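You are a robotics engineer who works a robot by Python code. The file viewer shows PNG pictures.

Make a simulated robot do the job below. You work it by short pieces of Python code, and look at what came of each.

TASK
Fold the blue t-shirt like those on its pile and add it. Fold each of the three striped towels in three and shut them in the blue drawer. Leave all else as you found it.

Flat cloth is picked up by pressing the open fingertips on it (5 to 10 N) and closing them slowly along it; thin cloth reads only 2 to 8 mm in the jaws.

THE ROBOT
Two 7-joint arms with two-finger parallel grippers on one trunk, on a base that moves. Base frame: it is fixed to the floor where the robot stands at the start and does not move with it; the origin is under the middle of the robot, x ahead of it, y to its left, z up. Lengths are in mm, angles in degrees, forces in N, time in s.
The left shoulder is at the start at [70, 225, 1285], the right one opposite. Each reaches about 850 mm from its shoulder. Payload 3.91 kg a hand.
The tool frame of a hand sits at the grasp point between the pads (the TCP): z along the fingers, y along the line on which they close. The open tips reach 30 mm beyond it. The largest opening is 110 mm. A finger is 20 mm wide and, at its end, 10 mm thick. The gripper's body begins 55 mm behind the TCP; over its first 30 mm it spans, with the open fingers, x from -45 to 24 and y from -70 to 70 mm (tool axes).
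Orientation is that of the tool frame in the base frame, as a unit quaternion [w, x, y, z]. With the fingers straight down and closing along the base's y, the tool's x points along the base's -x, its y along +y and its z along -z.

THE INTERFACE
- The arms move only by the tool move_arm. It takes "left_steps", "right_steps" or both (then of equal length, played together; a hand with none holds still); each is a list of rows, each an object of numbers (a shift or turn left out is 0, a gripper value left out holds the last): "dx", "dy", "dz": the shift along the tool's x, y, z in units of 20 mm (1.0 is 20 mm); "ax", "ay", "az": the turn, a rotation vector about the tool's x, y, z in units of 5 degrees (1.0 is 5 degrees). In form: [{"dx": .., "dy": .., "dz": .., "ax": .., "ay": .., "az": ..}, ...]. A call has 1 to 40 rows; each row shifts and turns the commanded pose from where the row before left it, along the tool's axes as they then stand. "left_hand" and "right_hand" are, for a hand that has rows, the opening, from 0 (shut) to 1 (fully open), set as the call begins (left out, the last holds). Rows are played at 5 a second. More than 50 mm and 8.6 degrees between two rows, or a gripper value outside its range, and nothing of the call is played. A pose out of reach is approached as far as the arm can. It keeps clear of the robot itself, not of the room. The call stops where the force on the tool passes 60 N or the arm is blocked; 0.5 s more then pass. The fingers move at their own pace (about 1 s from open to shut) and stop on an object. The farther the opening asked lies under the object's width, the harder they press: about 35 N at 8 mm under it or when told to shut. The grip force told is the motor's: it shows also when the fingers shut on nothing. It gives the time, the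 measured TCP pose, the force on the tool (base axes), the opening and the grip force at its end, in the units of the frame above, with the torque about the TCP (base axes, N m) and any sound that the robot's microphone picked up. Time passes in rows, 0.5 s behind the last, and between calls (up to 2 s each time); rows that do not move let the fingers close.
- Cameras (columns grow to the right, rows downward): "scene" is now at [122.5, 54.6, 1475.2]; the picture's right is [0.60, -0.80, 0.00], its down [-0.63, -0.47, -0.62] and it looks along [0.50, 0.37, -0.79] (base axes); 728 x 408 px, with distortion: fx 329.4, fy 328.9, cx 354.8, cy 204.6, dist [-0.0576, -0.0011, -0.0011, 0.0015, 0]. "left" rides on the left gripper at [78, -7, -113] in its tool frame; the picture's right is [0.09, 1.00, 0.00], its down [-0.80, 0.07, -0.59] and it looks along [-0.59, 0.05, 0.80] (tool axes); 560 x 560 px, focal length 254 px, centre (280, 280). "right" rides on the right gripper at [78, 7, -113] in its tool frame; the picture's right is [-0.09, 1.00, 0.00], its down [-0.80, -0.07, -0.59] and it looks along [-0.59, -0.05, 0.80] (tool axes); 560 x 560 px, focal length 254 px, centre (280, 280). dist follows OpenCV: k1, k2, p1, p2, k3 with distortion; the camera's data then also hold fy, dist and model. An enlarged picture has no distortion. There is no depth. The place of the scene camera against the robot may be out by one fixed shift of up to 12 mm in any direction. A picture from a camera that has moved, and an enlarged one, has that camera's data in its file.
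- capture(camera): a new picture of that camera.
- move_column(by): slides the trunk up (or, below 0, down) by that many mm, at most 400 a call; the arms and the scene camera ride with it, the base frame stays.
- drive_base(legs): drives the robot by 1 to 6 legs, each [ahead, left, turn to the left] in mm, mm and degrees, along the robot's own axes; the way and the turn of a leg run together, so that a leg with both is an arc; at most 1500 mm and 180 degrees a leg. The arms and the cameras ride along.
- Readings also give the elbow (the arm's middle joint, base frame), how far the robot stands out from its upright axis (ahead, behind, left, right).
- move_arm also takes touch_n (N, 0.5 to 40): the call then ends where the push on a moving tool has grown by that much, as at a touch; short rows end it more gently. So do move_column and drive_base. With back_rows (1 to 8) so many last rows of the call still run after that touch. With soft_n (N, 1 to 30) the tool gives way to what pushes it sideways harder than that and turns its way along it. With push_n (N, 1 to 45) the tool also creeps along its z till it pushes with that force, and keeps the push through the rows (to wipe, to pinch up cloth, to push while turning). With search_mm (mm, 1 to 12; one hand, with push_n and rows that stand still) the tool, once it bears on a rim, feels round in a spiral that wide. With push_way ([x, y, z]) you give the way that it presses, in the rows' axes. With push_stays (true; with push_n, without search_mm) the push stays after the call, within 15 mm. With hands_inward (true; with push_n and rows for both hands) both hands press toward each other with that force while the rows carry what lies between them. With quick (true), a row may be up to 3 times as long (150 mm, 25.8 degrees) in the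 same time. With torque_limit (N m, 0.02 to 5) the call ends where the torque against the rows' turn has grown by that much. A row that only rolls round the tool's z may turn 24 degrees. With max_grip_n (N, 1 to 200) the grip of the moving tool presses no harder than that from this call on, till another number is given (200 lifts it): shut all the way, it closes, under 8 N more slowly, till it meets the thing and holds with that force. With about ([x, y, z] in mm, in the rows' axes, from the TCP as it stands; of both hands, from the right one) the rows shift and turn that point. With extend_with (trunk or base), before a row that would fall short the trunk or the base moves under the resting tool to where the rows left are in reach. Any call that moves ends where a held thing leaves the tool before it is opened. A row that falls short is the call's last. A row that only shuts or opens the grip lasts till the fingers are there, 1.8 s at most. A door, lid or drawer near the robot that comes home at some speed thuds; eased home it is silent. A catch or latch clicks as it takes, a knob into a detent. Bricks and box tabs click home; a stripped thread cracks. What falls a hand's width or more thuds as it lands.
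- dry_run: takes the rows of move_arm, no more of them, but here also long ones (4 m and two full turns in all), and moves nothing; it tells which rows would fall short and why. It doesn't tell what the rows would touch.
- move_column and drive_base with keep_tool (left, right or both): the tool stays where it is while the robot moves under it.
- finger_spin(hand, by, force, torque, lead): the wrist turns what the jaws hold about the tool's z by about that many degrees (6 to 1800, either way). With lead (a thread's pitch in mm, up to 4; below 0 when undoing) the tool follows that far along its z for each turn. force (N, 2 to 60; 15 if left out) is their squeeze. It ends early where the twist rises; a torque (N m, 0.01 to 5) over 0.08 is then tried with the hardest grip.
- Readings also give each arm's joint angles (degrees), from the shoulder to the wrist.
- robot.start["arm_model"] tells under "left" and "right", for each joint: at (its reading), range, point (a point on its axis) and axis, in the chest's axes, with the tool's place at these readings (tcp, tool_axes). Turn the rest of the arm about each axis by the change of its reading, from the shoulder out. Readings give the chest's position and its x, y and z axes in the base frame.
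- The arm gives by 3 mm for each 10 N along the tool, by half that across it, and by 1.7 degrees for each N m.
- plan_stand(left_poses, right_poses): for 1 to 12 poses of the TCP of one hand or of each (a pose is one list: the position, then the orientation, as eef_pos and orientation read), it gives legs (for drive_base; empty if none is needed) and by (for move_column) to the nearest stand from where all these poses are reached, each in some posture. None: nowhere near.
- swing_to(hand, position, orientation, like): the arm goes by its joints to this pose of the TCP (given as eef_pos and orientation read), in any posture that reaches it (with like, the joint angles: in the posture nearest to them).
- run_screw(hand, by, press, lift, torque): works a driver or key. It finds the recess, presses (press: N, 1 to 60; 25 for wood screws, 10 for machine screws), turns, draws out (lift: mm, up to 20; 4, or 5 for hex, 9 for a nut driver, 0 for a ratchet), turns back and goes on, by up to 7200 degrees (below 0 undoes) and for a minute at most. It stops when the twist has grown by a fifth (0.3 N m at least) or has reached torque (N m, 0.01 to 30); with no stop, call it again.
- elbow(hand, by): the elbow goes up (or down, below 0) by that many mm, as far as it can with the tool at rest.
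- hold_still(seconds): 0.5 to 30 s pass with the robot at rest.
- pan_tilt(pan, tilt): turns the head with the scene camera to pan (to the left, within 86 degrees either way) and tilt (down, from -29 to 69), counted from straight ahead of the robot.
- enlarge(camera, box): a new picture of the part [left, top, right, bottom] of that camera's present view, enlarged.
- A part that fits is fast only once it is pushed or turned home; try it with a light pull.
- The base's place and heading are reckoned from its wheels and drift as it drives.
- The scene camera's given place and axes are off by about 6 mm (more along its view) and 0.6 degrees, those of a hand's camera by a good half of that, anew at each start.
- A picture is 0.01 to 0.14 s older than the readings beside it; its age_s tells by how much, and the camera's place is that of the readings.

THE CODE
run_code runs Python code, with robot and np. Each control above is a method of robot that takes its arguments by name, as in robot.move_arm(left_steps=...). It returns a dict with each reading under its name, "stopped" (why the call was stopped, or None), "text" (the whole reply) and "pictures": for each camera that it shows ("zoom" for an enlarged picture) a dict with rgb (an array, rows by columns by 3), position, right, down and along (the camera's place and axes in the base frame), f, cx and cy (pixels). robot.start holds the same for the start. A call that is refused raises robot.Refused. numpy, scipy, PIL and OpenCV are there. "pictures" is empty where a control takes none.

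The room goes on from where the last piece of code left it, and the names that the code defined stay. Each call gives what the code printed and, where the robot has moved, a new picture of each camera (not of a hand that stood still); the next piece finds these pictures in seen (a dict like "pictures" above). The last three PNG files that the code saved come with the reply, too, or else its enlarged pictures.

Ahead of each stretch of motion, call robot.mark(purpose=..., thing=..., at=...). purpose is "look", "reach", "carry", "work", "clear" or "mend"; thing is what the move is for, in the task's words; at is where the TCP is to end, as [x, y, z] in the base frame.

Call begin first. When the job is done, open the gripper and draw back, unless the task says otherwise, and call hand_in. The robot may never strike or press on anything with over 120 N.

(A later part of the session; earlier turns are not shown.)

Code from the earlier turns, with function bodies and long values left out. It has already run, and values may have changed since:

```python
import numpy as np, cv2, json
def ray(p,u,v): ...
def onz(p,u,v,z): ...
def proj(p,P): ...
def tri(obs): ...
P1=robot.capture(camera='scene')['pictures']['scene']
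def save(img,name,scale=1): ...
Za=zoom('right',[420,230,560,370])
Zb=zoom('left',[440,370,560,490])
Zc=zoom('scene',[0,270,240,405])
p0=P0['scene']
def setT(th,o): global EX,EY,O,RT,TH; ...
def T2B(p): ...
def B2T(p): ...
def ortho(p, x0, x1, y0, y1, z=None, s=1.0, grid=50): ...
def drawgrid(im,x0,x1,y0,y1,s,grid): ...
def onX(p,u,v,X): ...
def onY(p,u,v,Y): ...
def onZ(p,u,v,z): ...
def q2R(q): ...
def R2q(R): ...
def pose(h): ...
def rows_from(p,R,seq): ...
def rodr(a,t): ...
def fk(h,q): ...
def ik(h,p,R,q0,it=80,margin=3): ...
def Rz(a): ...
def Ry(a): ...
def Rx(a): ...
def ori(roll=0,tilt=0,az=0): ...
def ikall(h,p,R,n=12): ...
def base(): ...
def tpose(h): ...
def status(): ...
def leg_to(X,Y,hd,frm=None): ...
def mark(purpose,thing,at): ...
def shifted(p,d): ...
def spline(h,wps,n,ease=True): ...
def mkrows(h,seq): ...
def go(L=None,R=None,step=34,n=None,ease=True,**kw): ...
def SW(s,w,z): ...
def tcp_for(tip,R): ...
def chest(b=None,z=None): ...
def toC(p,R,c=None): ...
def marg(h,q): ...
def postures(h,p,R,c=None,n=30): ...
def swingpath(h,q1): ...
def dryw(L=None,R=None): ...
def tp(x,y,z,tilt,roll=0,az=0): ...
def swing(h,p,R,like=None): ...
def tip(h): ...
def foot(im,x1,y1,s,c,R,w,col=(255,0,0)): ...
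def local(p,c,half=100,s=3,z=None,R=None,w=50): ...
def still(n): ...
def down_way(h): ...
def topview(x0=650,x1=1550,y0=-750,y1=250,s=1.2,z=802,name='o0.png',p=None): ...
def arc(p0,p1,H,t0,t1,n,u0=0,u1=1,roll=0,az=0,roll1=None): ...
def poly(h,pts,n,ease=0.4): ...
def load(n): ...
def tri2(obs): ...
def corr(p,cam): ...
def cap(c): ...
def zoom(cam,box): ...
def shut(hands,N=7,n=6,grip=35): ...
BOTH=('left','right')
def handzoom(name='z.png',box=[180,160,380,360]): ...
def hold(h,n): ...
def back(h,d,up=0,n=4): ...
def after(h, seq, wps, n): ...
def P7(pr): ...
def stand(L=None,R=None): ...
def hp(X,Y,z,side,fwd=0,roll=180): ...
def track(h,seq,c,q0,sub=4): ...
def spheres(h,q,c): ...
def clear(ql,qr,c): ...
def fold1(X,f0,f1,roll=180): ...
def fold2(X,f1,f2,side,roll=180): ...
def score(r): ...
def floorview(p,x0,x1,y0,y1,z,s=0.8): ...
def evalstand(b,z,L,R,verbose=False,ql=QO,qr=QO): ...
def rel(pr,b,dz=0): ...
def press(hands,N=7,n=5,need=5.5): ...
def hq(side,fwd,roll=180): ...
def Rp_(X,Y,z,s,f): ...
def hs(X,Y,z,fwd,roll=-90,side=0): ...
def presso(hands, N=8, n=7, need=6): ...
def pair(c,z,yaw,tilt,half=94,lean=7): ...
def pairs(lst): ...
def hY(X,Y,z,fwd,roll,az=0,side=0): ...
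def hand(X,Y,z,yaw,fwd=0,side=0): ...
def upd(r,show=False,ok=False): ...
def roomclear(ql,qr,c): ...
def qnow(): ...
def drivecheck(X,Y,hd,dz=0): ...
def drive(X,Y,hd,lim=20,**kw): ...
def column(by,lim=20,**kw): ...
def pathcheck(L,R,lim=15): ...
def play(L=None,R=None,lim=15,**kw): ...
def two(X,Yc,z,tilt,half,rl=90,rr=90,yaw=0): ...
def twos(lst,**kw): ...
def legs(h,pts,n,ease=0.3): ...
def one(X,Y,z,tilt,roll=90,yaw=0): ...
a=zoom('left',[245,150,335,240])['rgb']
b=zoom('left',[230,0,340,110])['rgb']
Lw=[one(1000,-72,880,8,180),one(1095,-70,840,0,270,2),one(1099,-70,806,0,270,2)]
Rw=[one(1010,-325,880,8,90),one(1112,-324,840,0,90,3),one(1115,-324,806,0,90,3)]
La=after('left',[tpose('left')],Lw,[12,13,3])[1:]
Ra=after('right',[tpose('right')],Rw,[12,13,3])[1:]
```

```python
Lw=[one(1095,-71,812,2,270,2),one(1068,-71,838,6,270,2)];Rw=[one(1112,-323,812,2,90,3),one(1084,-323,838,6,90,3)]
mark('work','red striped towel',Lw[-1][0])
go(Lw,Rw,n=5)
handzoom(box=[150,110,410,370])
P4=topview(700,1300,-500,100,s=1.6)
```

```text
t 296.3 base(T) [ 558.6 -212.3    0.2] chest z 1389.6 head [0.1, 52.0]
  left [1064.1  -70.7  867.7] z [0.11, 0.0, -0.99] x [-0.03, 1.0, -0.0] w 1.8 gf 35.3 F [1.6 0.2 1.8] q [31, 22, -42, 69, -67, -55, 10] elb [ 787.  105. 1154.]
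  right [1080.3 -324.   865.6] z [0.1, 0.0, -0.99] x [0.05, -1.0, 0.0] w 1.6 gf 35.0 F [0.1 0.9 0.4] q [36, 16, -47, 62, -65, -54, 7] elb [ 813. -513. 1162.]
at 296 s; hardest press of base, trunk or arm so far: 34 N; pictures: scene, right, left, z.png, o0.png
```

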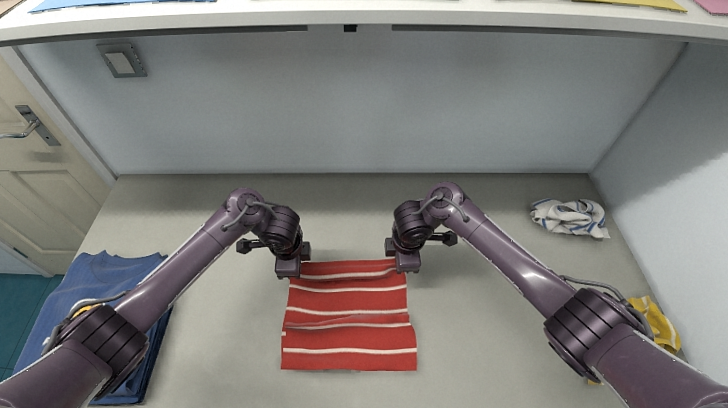

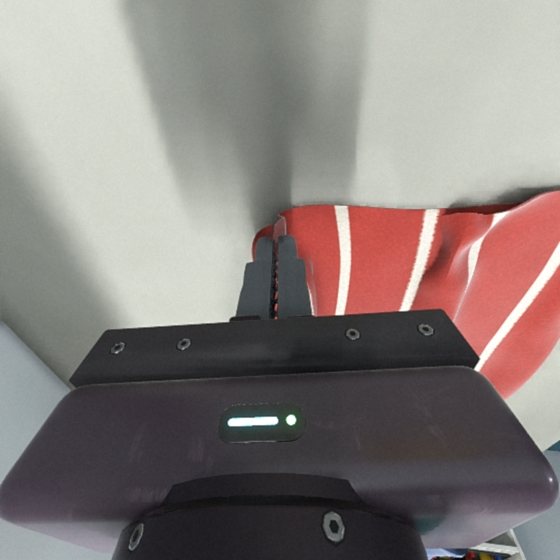

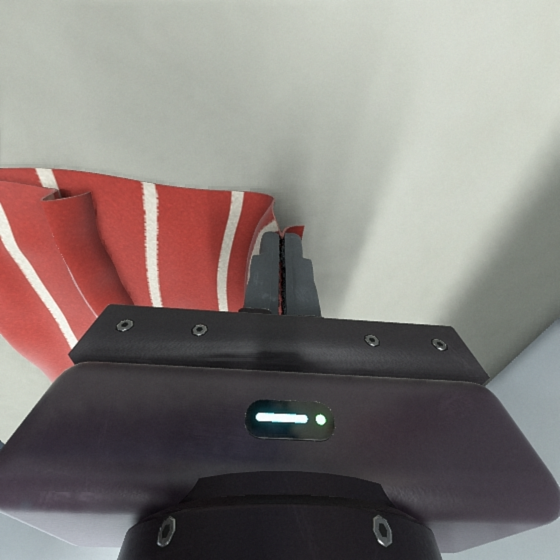

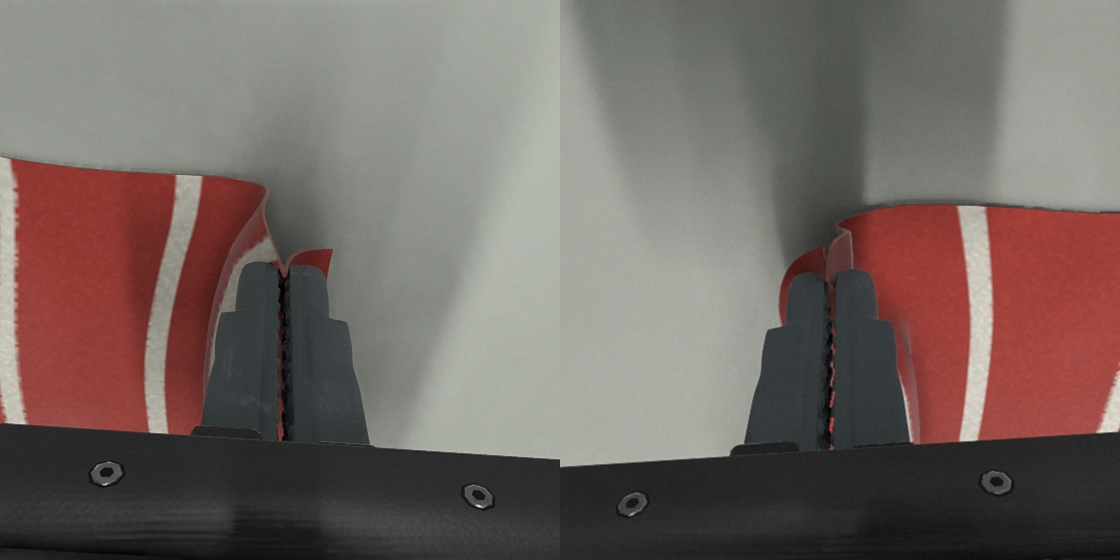

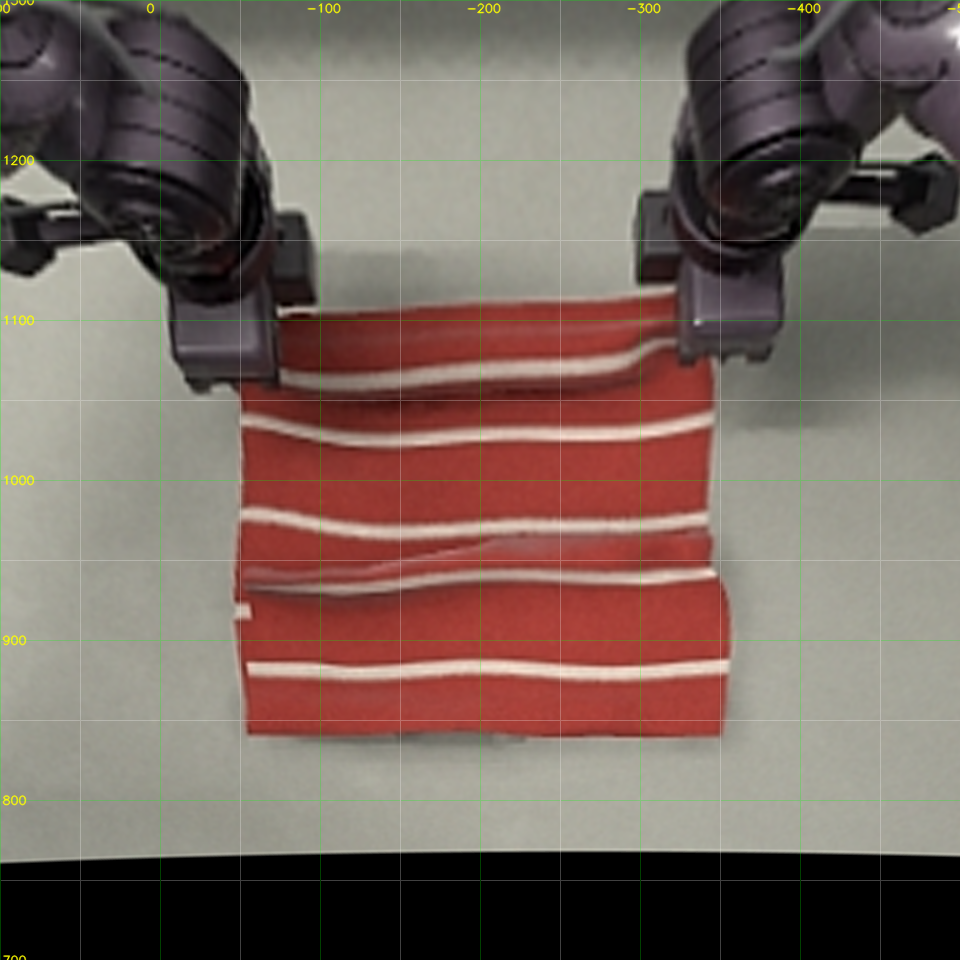

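```python
La=legs('left',[([1010,-69,900],ori(270,15)),([985,-69,903],ori(270,22)),([892,-69,824],ori(270,44))],14)
Ra=legs('right',[([1014,-325,900],ori(90,15)),([985,-327,903],ori(90,22)),([892,-328,824],ori(90,44))],14)
mark('work','red striped towel',La[-1][0])
play(La,Ra)
handzoom(box=[100,50,460,410])
P4=topview(700,1300,-500,100,s=1.6,z=806)
```

```text
t 299.6 base(T) [ 558.6 -212.3    0.2] chest z 1388.6 head [0.1, 52.0]
  left [871.3 -68.4 846.3] z [0.69, -0.0, -0.72] x [0.0, 1.0, 0.0] w 1.8 gf 34.8 F [2.3 2.  1.2] q [24, 43, -112, 102, 61, -50, -35] elb [ 716.  199. 1175.]
  right [ 871.6 -327.4  845.9] z [0.69, -0.0, -0.72] x [-0.0, -1.0, -0.0] w 1.8 gf 35.1 F [-1.1  1.4 -1.2] q [45, 28, -139, 100, 63, -68, -16] elb [ 812. -572. 1187.]
at 300 s; hardest press of base, trunk or arm so far: 34 N; pictures: scene, right, left, z.png, o0.png
```

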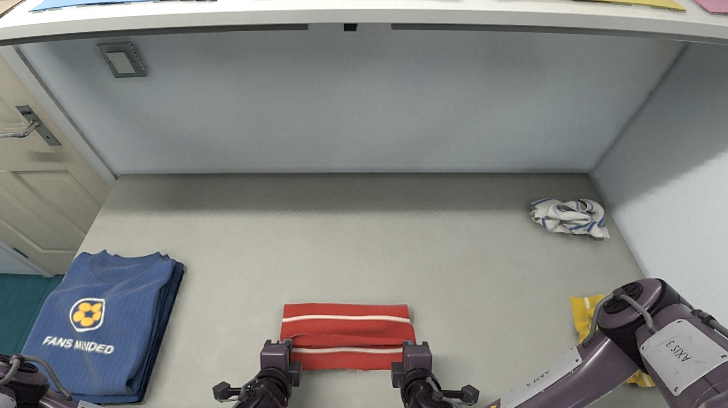

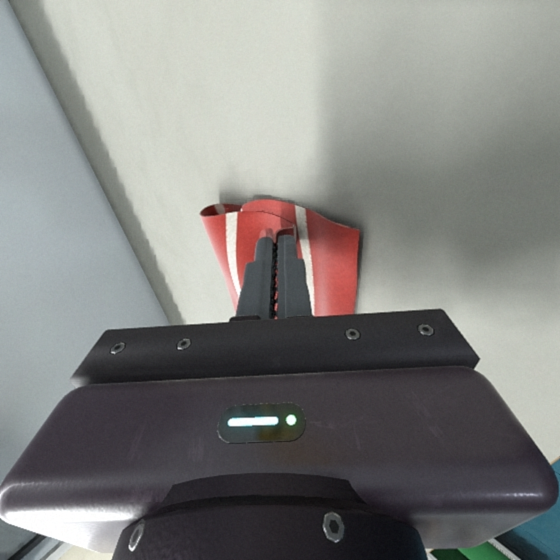

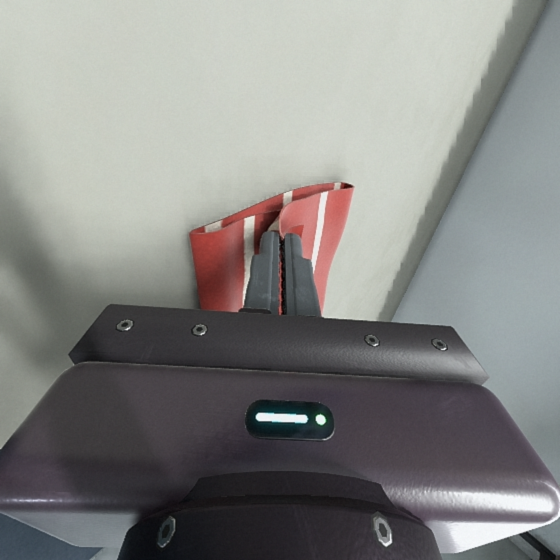

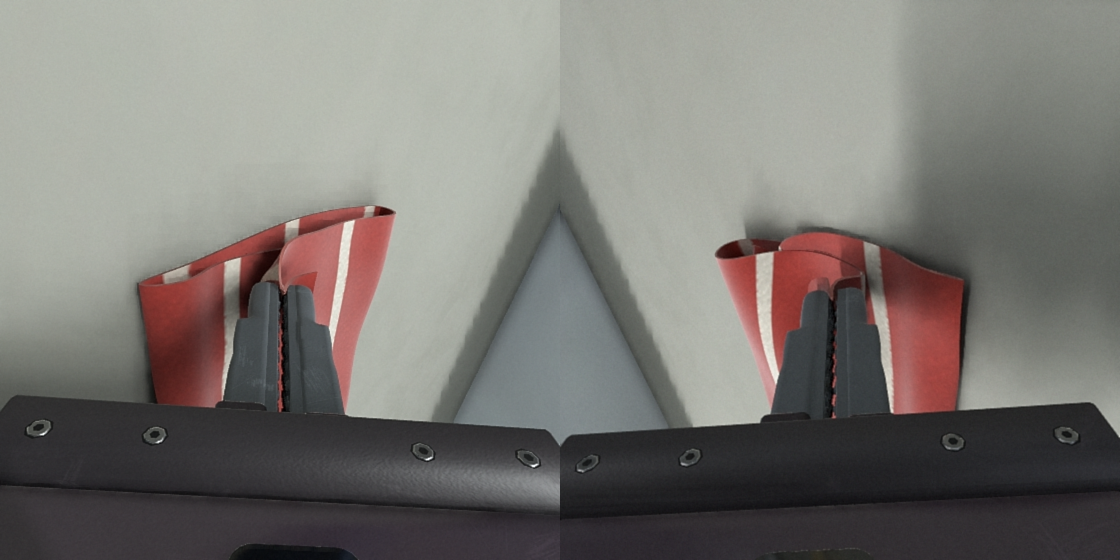

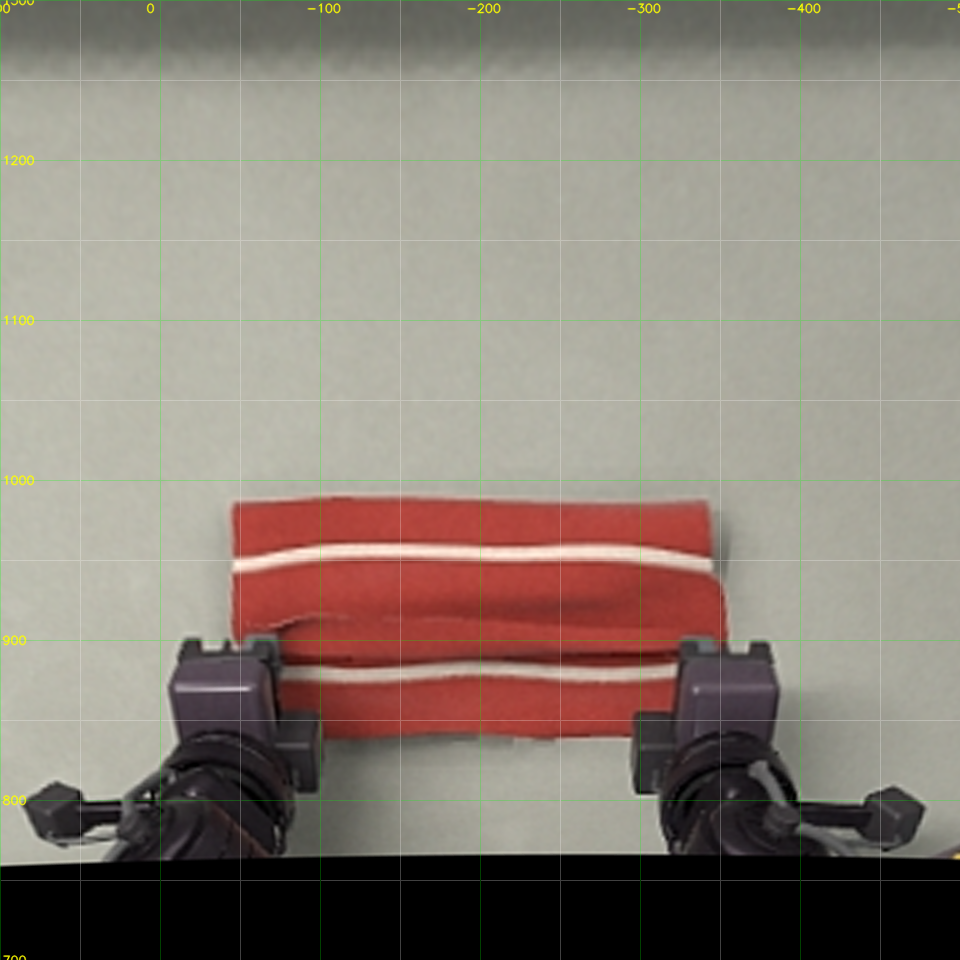

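```python
go([one(889,-69,818,46,270)],[one(889,-328,818,46,90)],n=2)
mark('clear','red striped towel',one(830,-69,870,10,270)[0])
La=after('left',hold('left',4),[one(868,-69,816,28,270),one(825,-69,816,15,270),one(825,-69,870,10,270)],[4,4,3])
Ra=after('right',hold('right',4),[one(868,-328,816,28,90),one(825,-328,816,15,90),one(825,-328,870,10,90)],[4,4,3])
play(La,Ra,lg=0.17,rg=0.17)
handzoom(box=[60,50,460,450])
P4=topview(700,1300,-500,100,s=1.6,z=806)
```

```text
t 300.6 base(T) [ 558.6 -212.3    0.2] chest z 1389.1 head [0.1, 52.0]
  left [867.8 -69.6 838.5] z [0.72, 0.0, -0.69] x [-0.0, 1.0, -0.0] w 1.8 gf 35.5 F [ 0.9 -0.8  2.1] q [23, 41, -113, 99, 65, -48, -36] elb [ 713.  189. 1166.]
  right [ 867.3 -328.5  839.5] z [0.72, 0.0, -0.69] x [-0.0, -1.0, -0.0] w 1.8 gf 35.0 F [-0.9  1.8 -0.5] q [42, 26, -140, 96, 71, -66, -21] elb [ 802. -562. 1174.]
t 304.6 base(T) [ 558.6 -212.3    0.2] chest z 1388.4 head [0.1, 52.0]
  left [819.8 -68.8 899.5] z [0.18, -0.0, -0.98] x [0.0, 1.0, -0.0] w 18.8 gf 0.0 F [1.7 0.  1.6] q [2, 48, -52, 121, -58, -65, 29] elb [ 650.  220. 1178.]
  right [ 819.7 -328.1  899.1] z [0.17, -0.0, -0.99] x [0.0, -1.0, 0.0] w 18.8 gf 0.2 F [-2.3  0.8  2.2] q [-9, 35, -40, 119, -55, -75, 14] elb [ 605. -606. 1137.]
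at 305 s; hardest press of base, trunk or arm so far: 34 N; pictures: scene, right, left, z.png, o0.png
```

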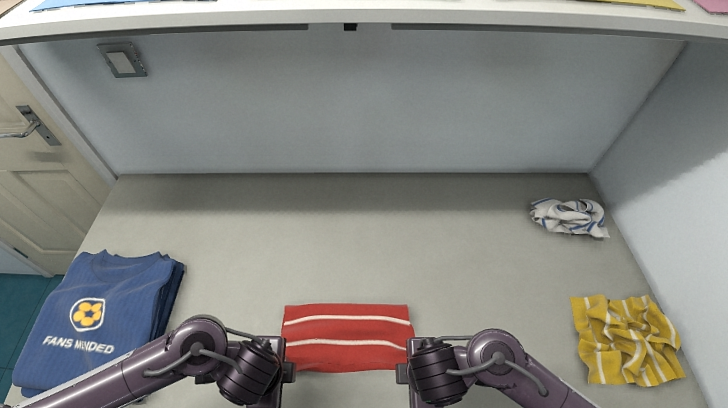

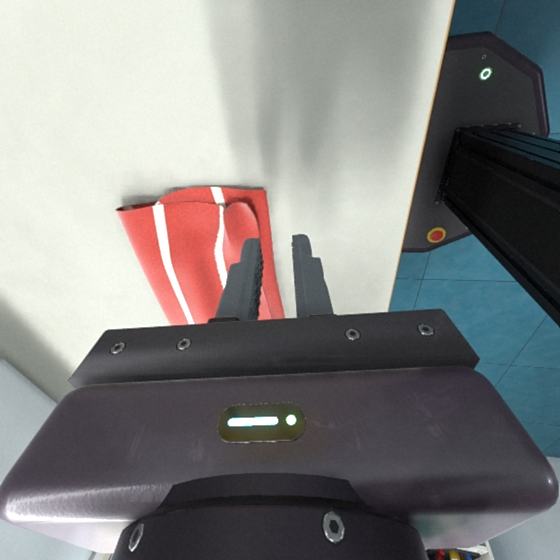

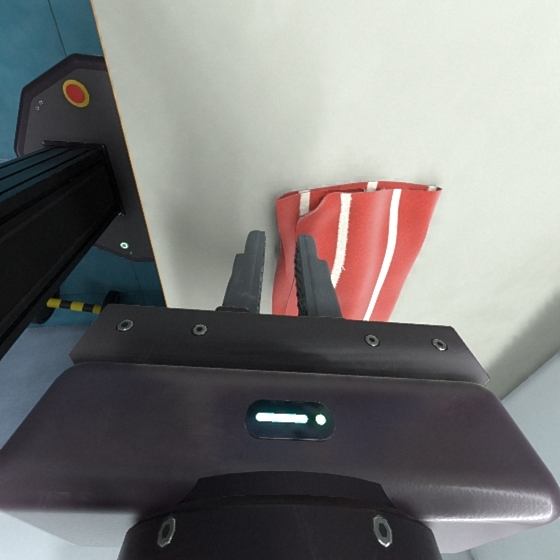

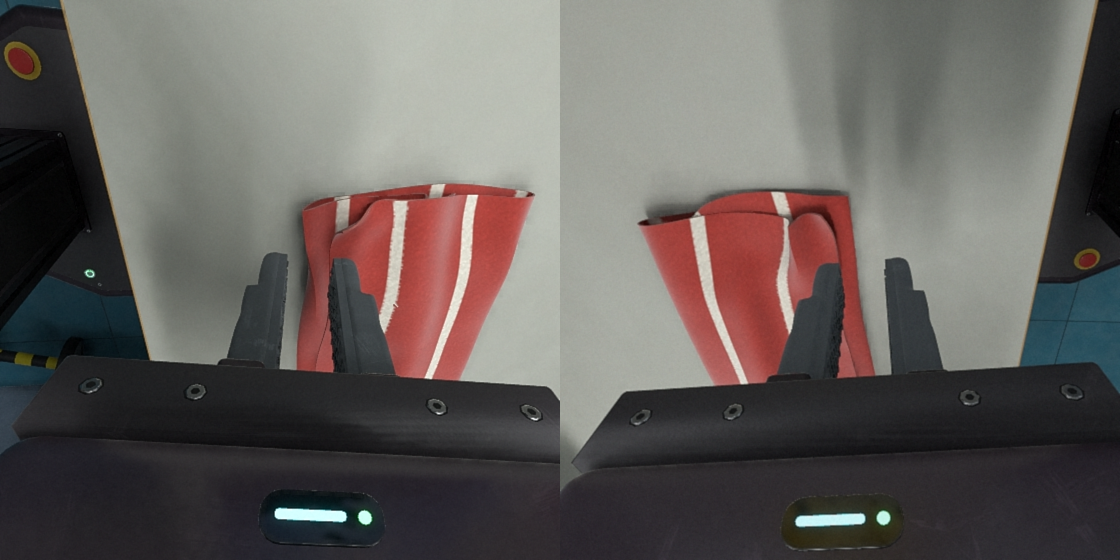

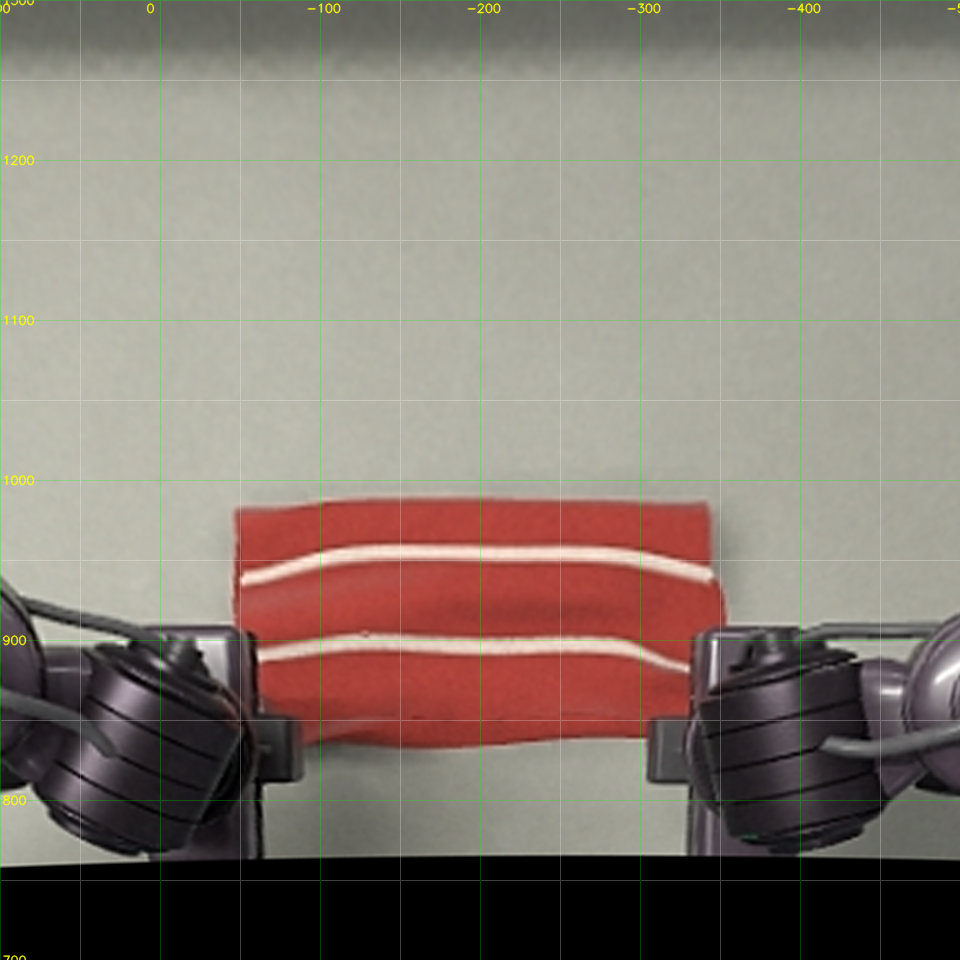

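```python
status()
p=cap('scene')
save(p['rgb'],'s.png',2)
```

```text
t 304.6 base(T) [ 558.6 -212.3    0.2] chest z 1388.4 head [0.1, 52.0]
  left [819.8 -68.8 899.5] z [0.18, -0.0, -0.98] x [0.0, 1.0, -0.0] w 18.8 gf 0.0 F [1.7 0.  1.6] q [2, 48, -52, 121, -58, -65, 29] elb [ 650.  220. 1178.]
  right [ 819.7 -328.1  899.1] z [0.17, -0.0, -0.99] x [0.0, -1.0, 0.0] w 18.8 gf 0.2 F [-2.3  0.8  2.2] q [-9, 35, -40, 119, -55, -75, 14] elb [ 605. -606. 1137.]
at 305 s; hardest press of base, trunk or arm so far: 34 N; pictures: s.png
```

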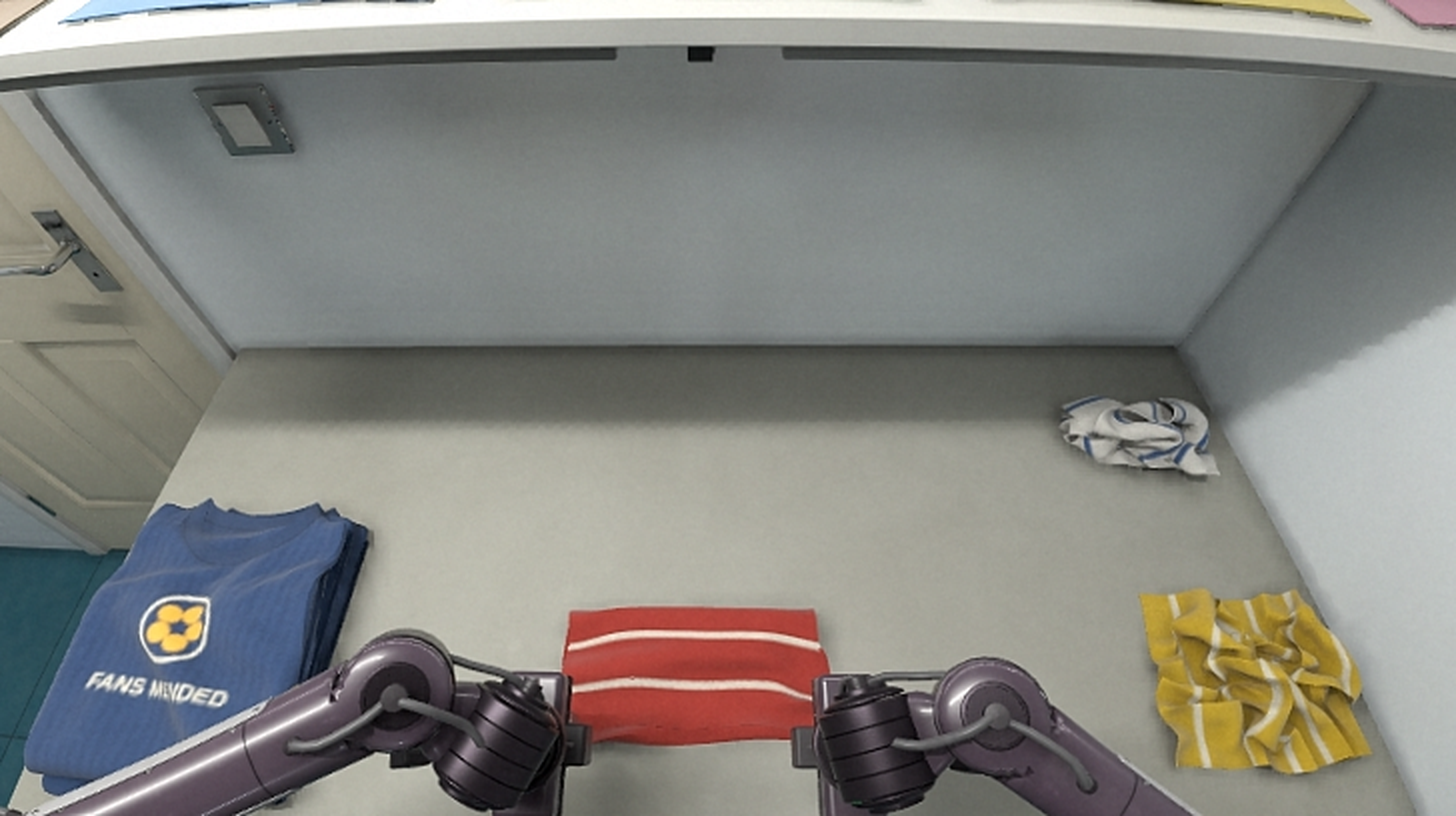

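```python
for k in ['P1','Za','Zb','Zc','p0','Zy','P2','Zp','P3','P4','pS']:
    v=globals()[k];print(k,v['rgb'].shape,B2T(np.array(v['position'])).round() , v['f'])
save(p0['rgb'],'a.png',2);save(P1['rgb'],'b.png',2)
```

```text
P1 (408, 728, 3) [ 130.  -72. 1491.] 329.4
Za (560, 560, 3) [ 290.  -71. 1039.] 1015.8
Zb (560, 560, 3) [283. 282. 951.] 1185.1
Zc (409, 728, 3) [ 130.  -72. 1491.] 820.0
p0 (408, 728, 3) [ 134.    9. 1475.] 329.4
Zy (409, 728, 3) [ 130.  -72. 1491.] 1392.7
P2 (408, 728, 3) [ 159.    3. 1527.] 329.4
Zp (409, 728, 3) [ 159.    3. 1527.] 987.5
P3 (408, 728, 3) [ 506. -208. 1415.] 329.4
P4 (408, 728, 3) [ 691. -218. 1578.] 329.4
pS (408, 728, 3) [ 694. -218. 1578.] 329.4
at 305 s; hardest press of base, trunk or arm so far: 34 N; pictures: a.png, b.png
```

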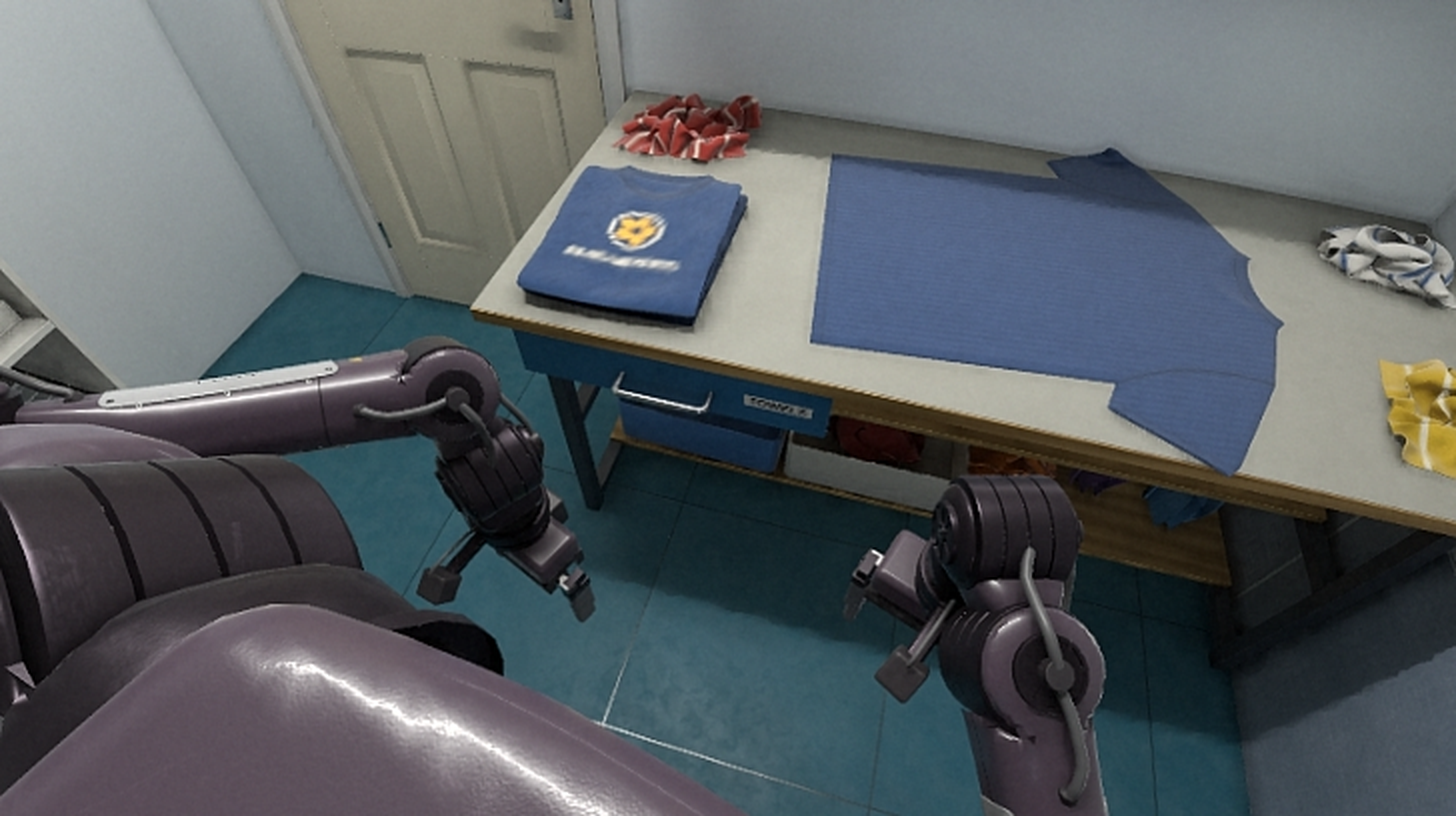

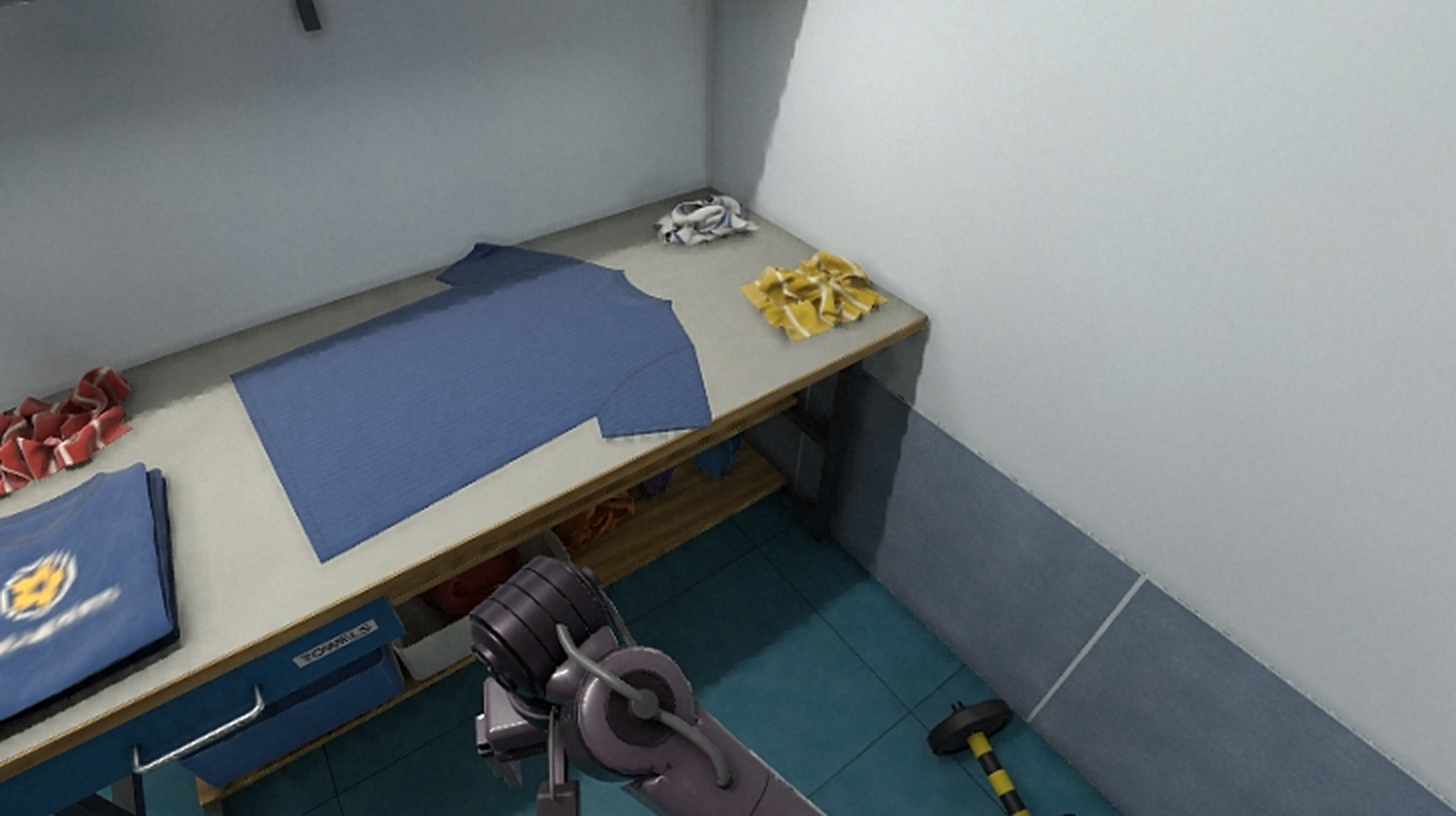

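```python
save(np.hstack([Za['rgb'],Zb['rgb']]),'a.png',1.3);save(Zc['rgb'],'b.png',2)
pl=cap('left');save(pl['rgb'],'c.png',1.5)
```

```text
at 305 s; hardest press of base, trunk or arm so far: 34 N; pictures: a.png, b.png, c.png
```

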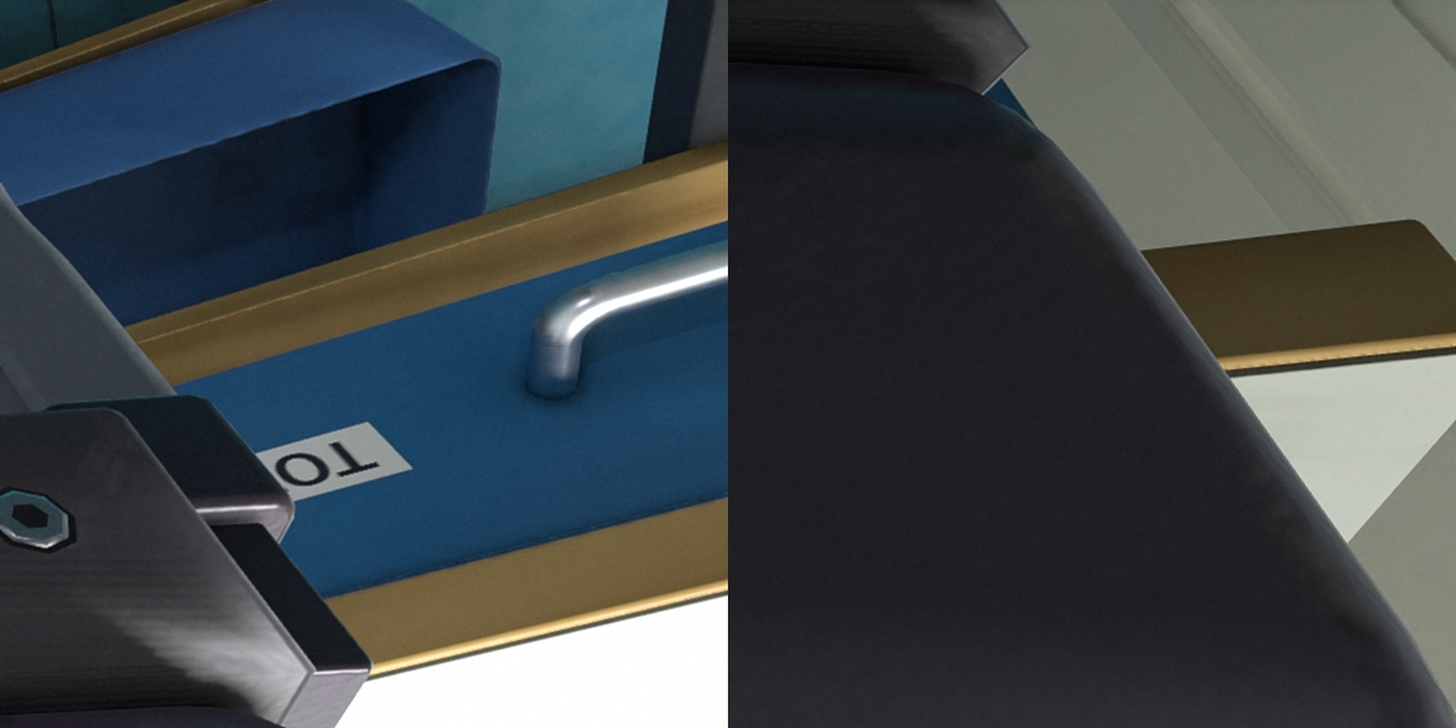

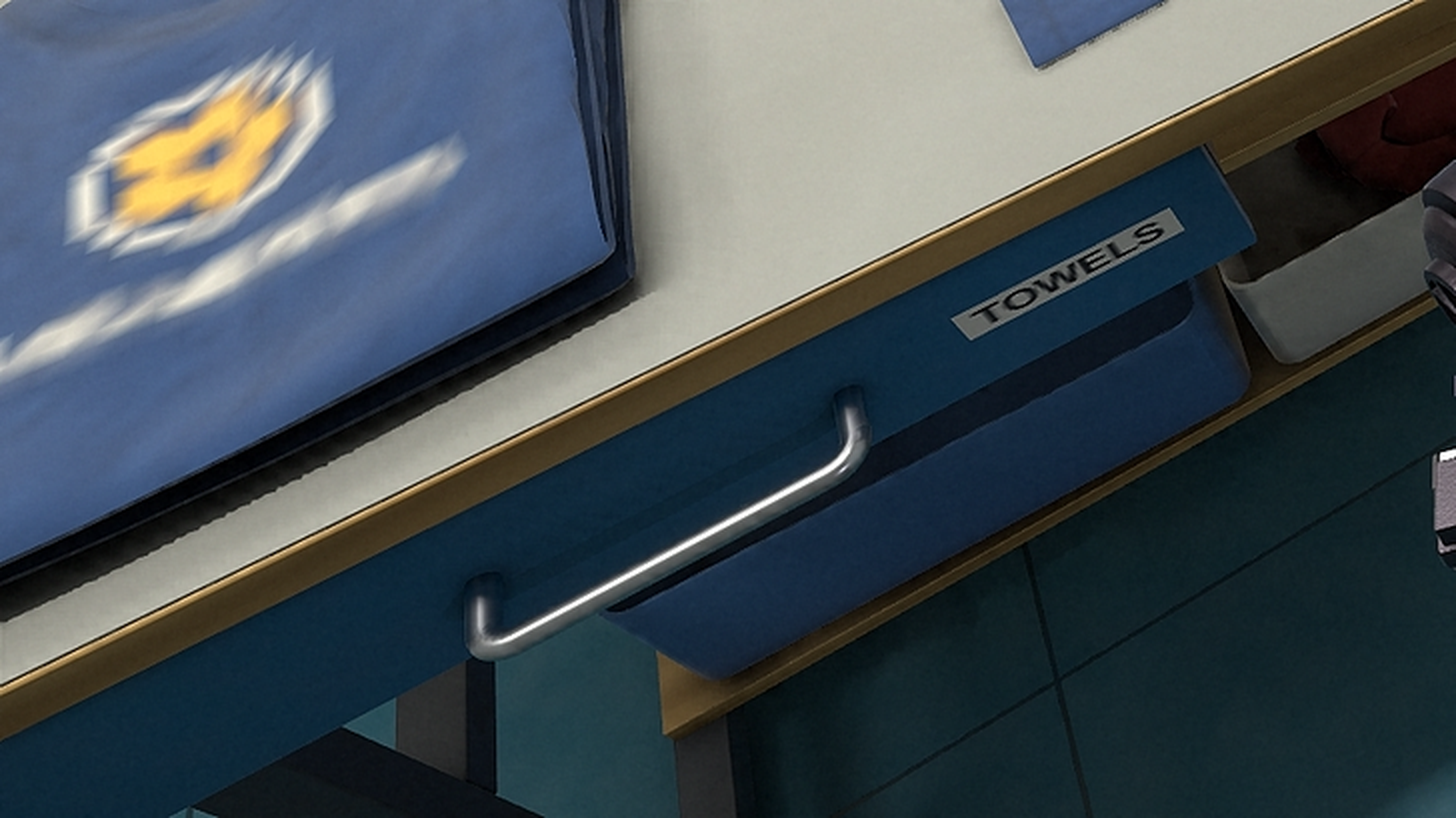

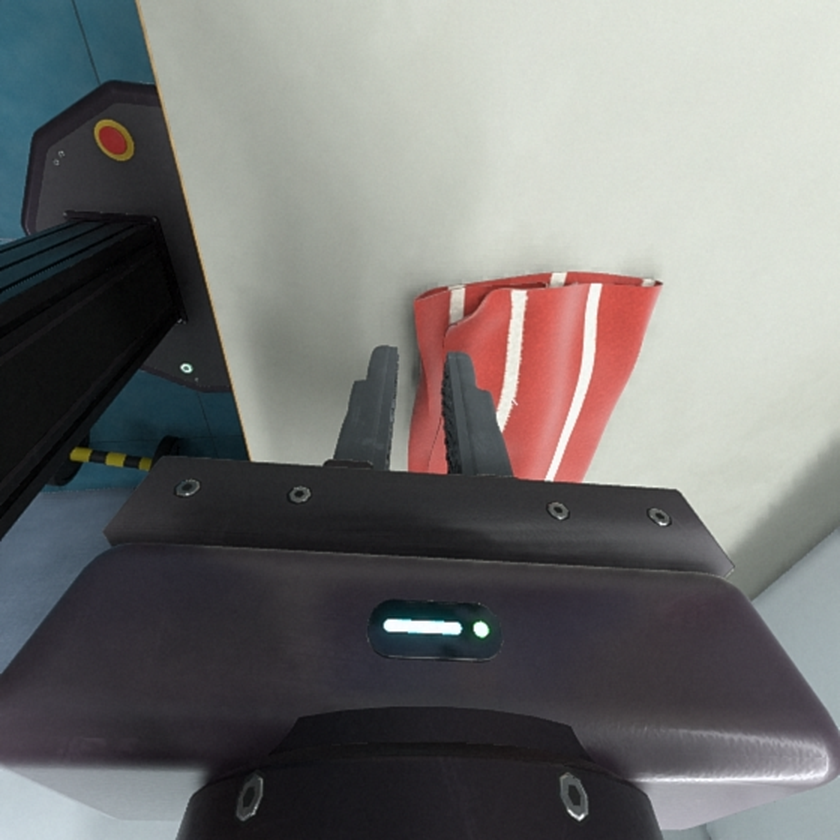

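```python
def tT(obs):
    X,e=tri(obs);return B2T(X).round(1),e
print('foot R',tT([(Za,552/1.3,382/1.3),(Zc,850/2,398/2)]))
print('corner R',tT([(Za,570/1.3,315/1.3),(Zc,848/2,455/2)]))
print('label TL',tT([(Za,412/1.3,467/1.3),(Zc,951/2,320/2)]))
print('label BL',tT([(Za,366/1.3,423/1.3),(Zc,970/2,340/2)]))
for z in(700,712,720):
    print(z,[onZ(Zc,u/2,v/2,z).round() for u,v in[(850,398),(848,455),(485,585),(490,645),(660,560)]])
for X in (715,725):
    print(X,[onX(Zc,u/2,v/2,X).round() for u,v in[(1203,146),(1252,245),(343,728)]],[onX(p0,u/2,v/2,X).round() for u,v in[(514,332),(527,368),(834,397),(826,437)]])
print('edge',[onZ(Zc,u/2,v/2,800).round() for u,v in[(0,688),(700,347),(1410,0)]])
pS2=cap('scene');print(onZ(pS2,22/2,778/2,800))
```

```text
foot R (array([733.7, 184. , 712.2]), [1.3, 1.3])
corner R (array([707.1, 189.2, 709.3]), [0.9, 0.9])
label TL (array([736.9, 134.1, 726.8]), [1.1, 1.1])
label BL (array([738.7, 134.2, 703.9]), [0.9, 0.9])
700 [array([744., 187., 700.]), array([715., 192., 700.]), array([744., 331., 700.]), array([714., 329., 700.]), array([712., 267., 700.])]
712 [array([735., 183., 712.]), array([706., 188., 712.]), array([735., 325., 712.]), array([705., 323., 712.]), array([703., 262., 712.])]
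720 [array([729., 181., 720.]), array([700., 185., 720.]), array([729., 321., 720.]), array([699., 319., 720.]), array([697., 258., 720.])]
715 [array([715.,   2., 787.]), array([715.,   6., 698.]), array([715., 383., 695.])] [array([715., 481., 783.]), array([715., 478., 704.]), array([715.,   5., 794.]), array([715.,   3., 703.])]
725 [array([725.,   3., 775.]), array([725.,   8., 684.]), array([725., 391., 681.])] [array([725., 489., 771.]), array([725., 487., 690.]), array([725.,   5., 782.]), array([725.,   3., 690.])]
edge [array([727., 427., 800.]), array([728., 204., 800.]), array([ 731., -109.,  800.])]
[763.4 560.3 800. ]
at 305 s; hardest press of base, trunk or arm so far: 34 N; pictures: none, as the robot has not moved
```

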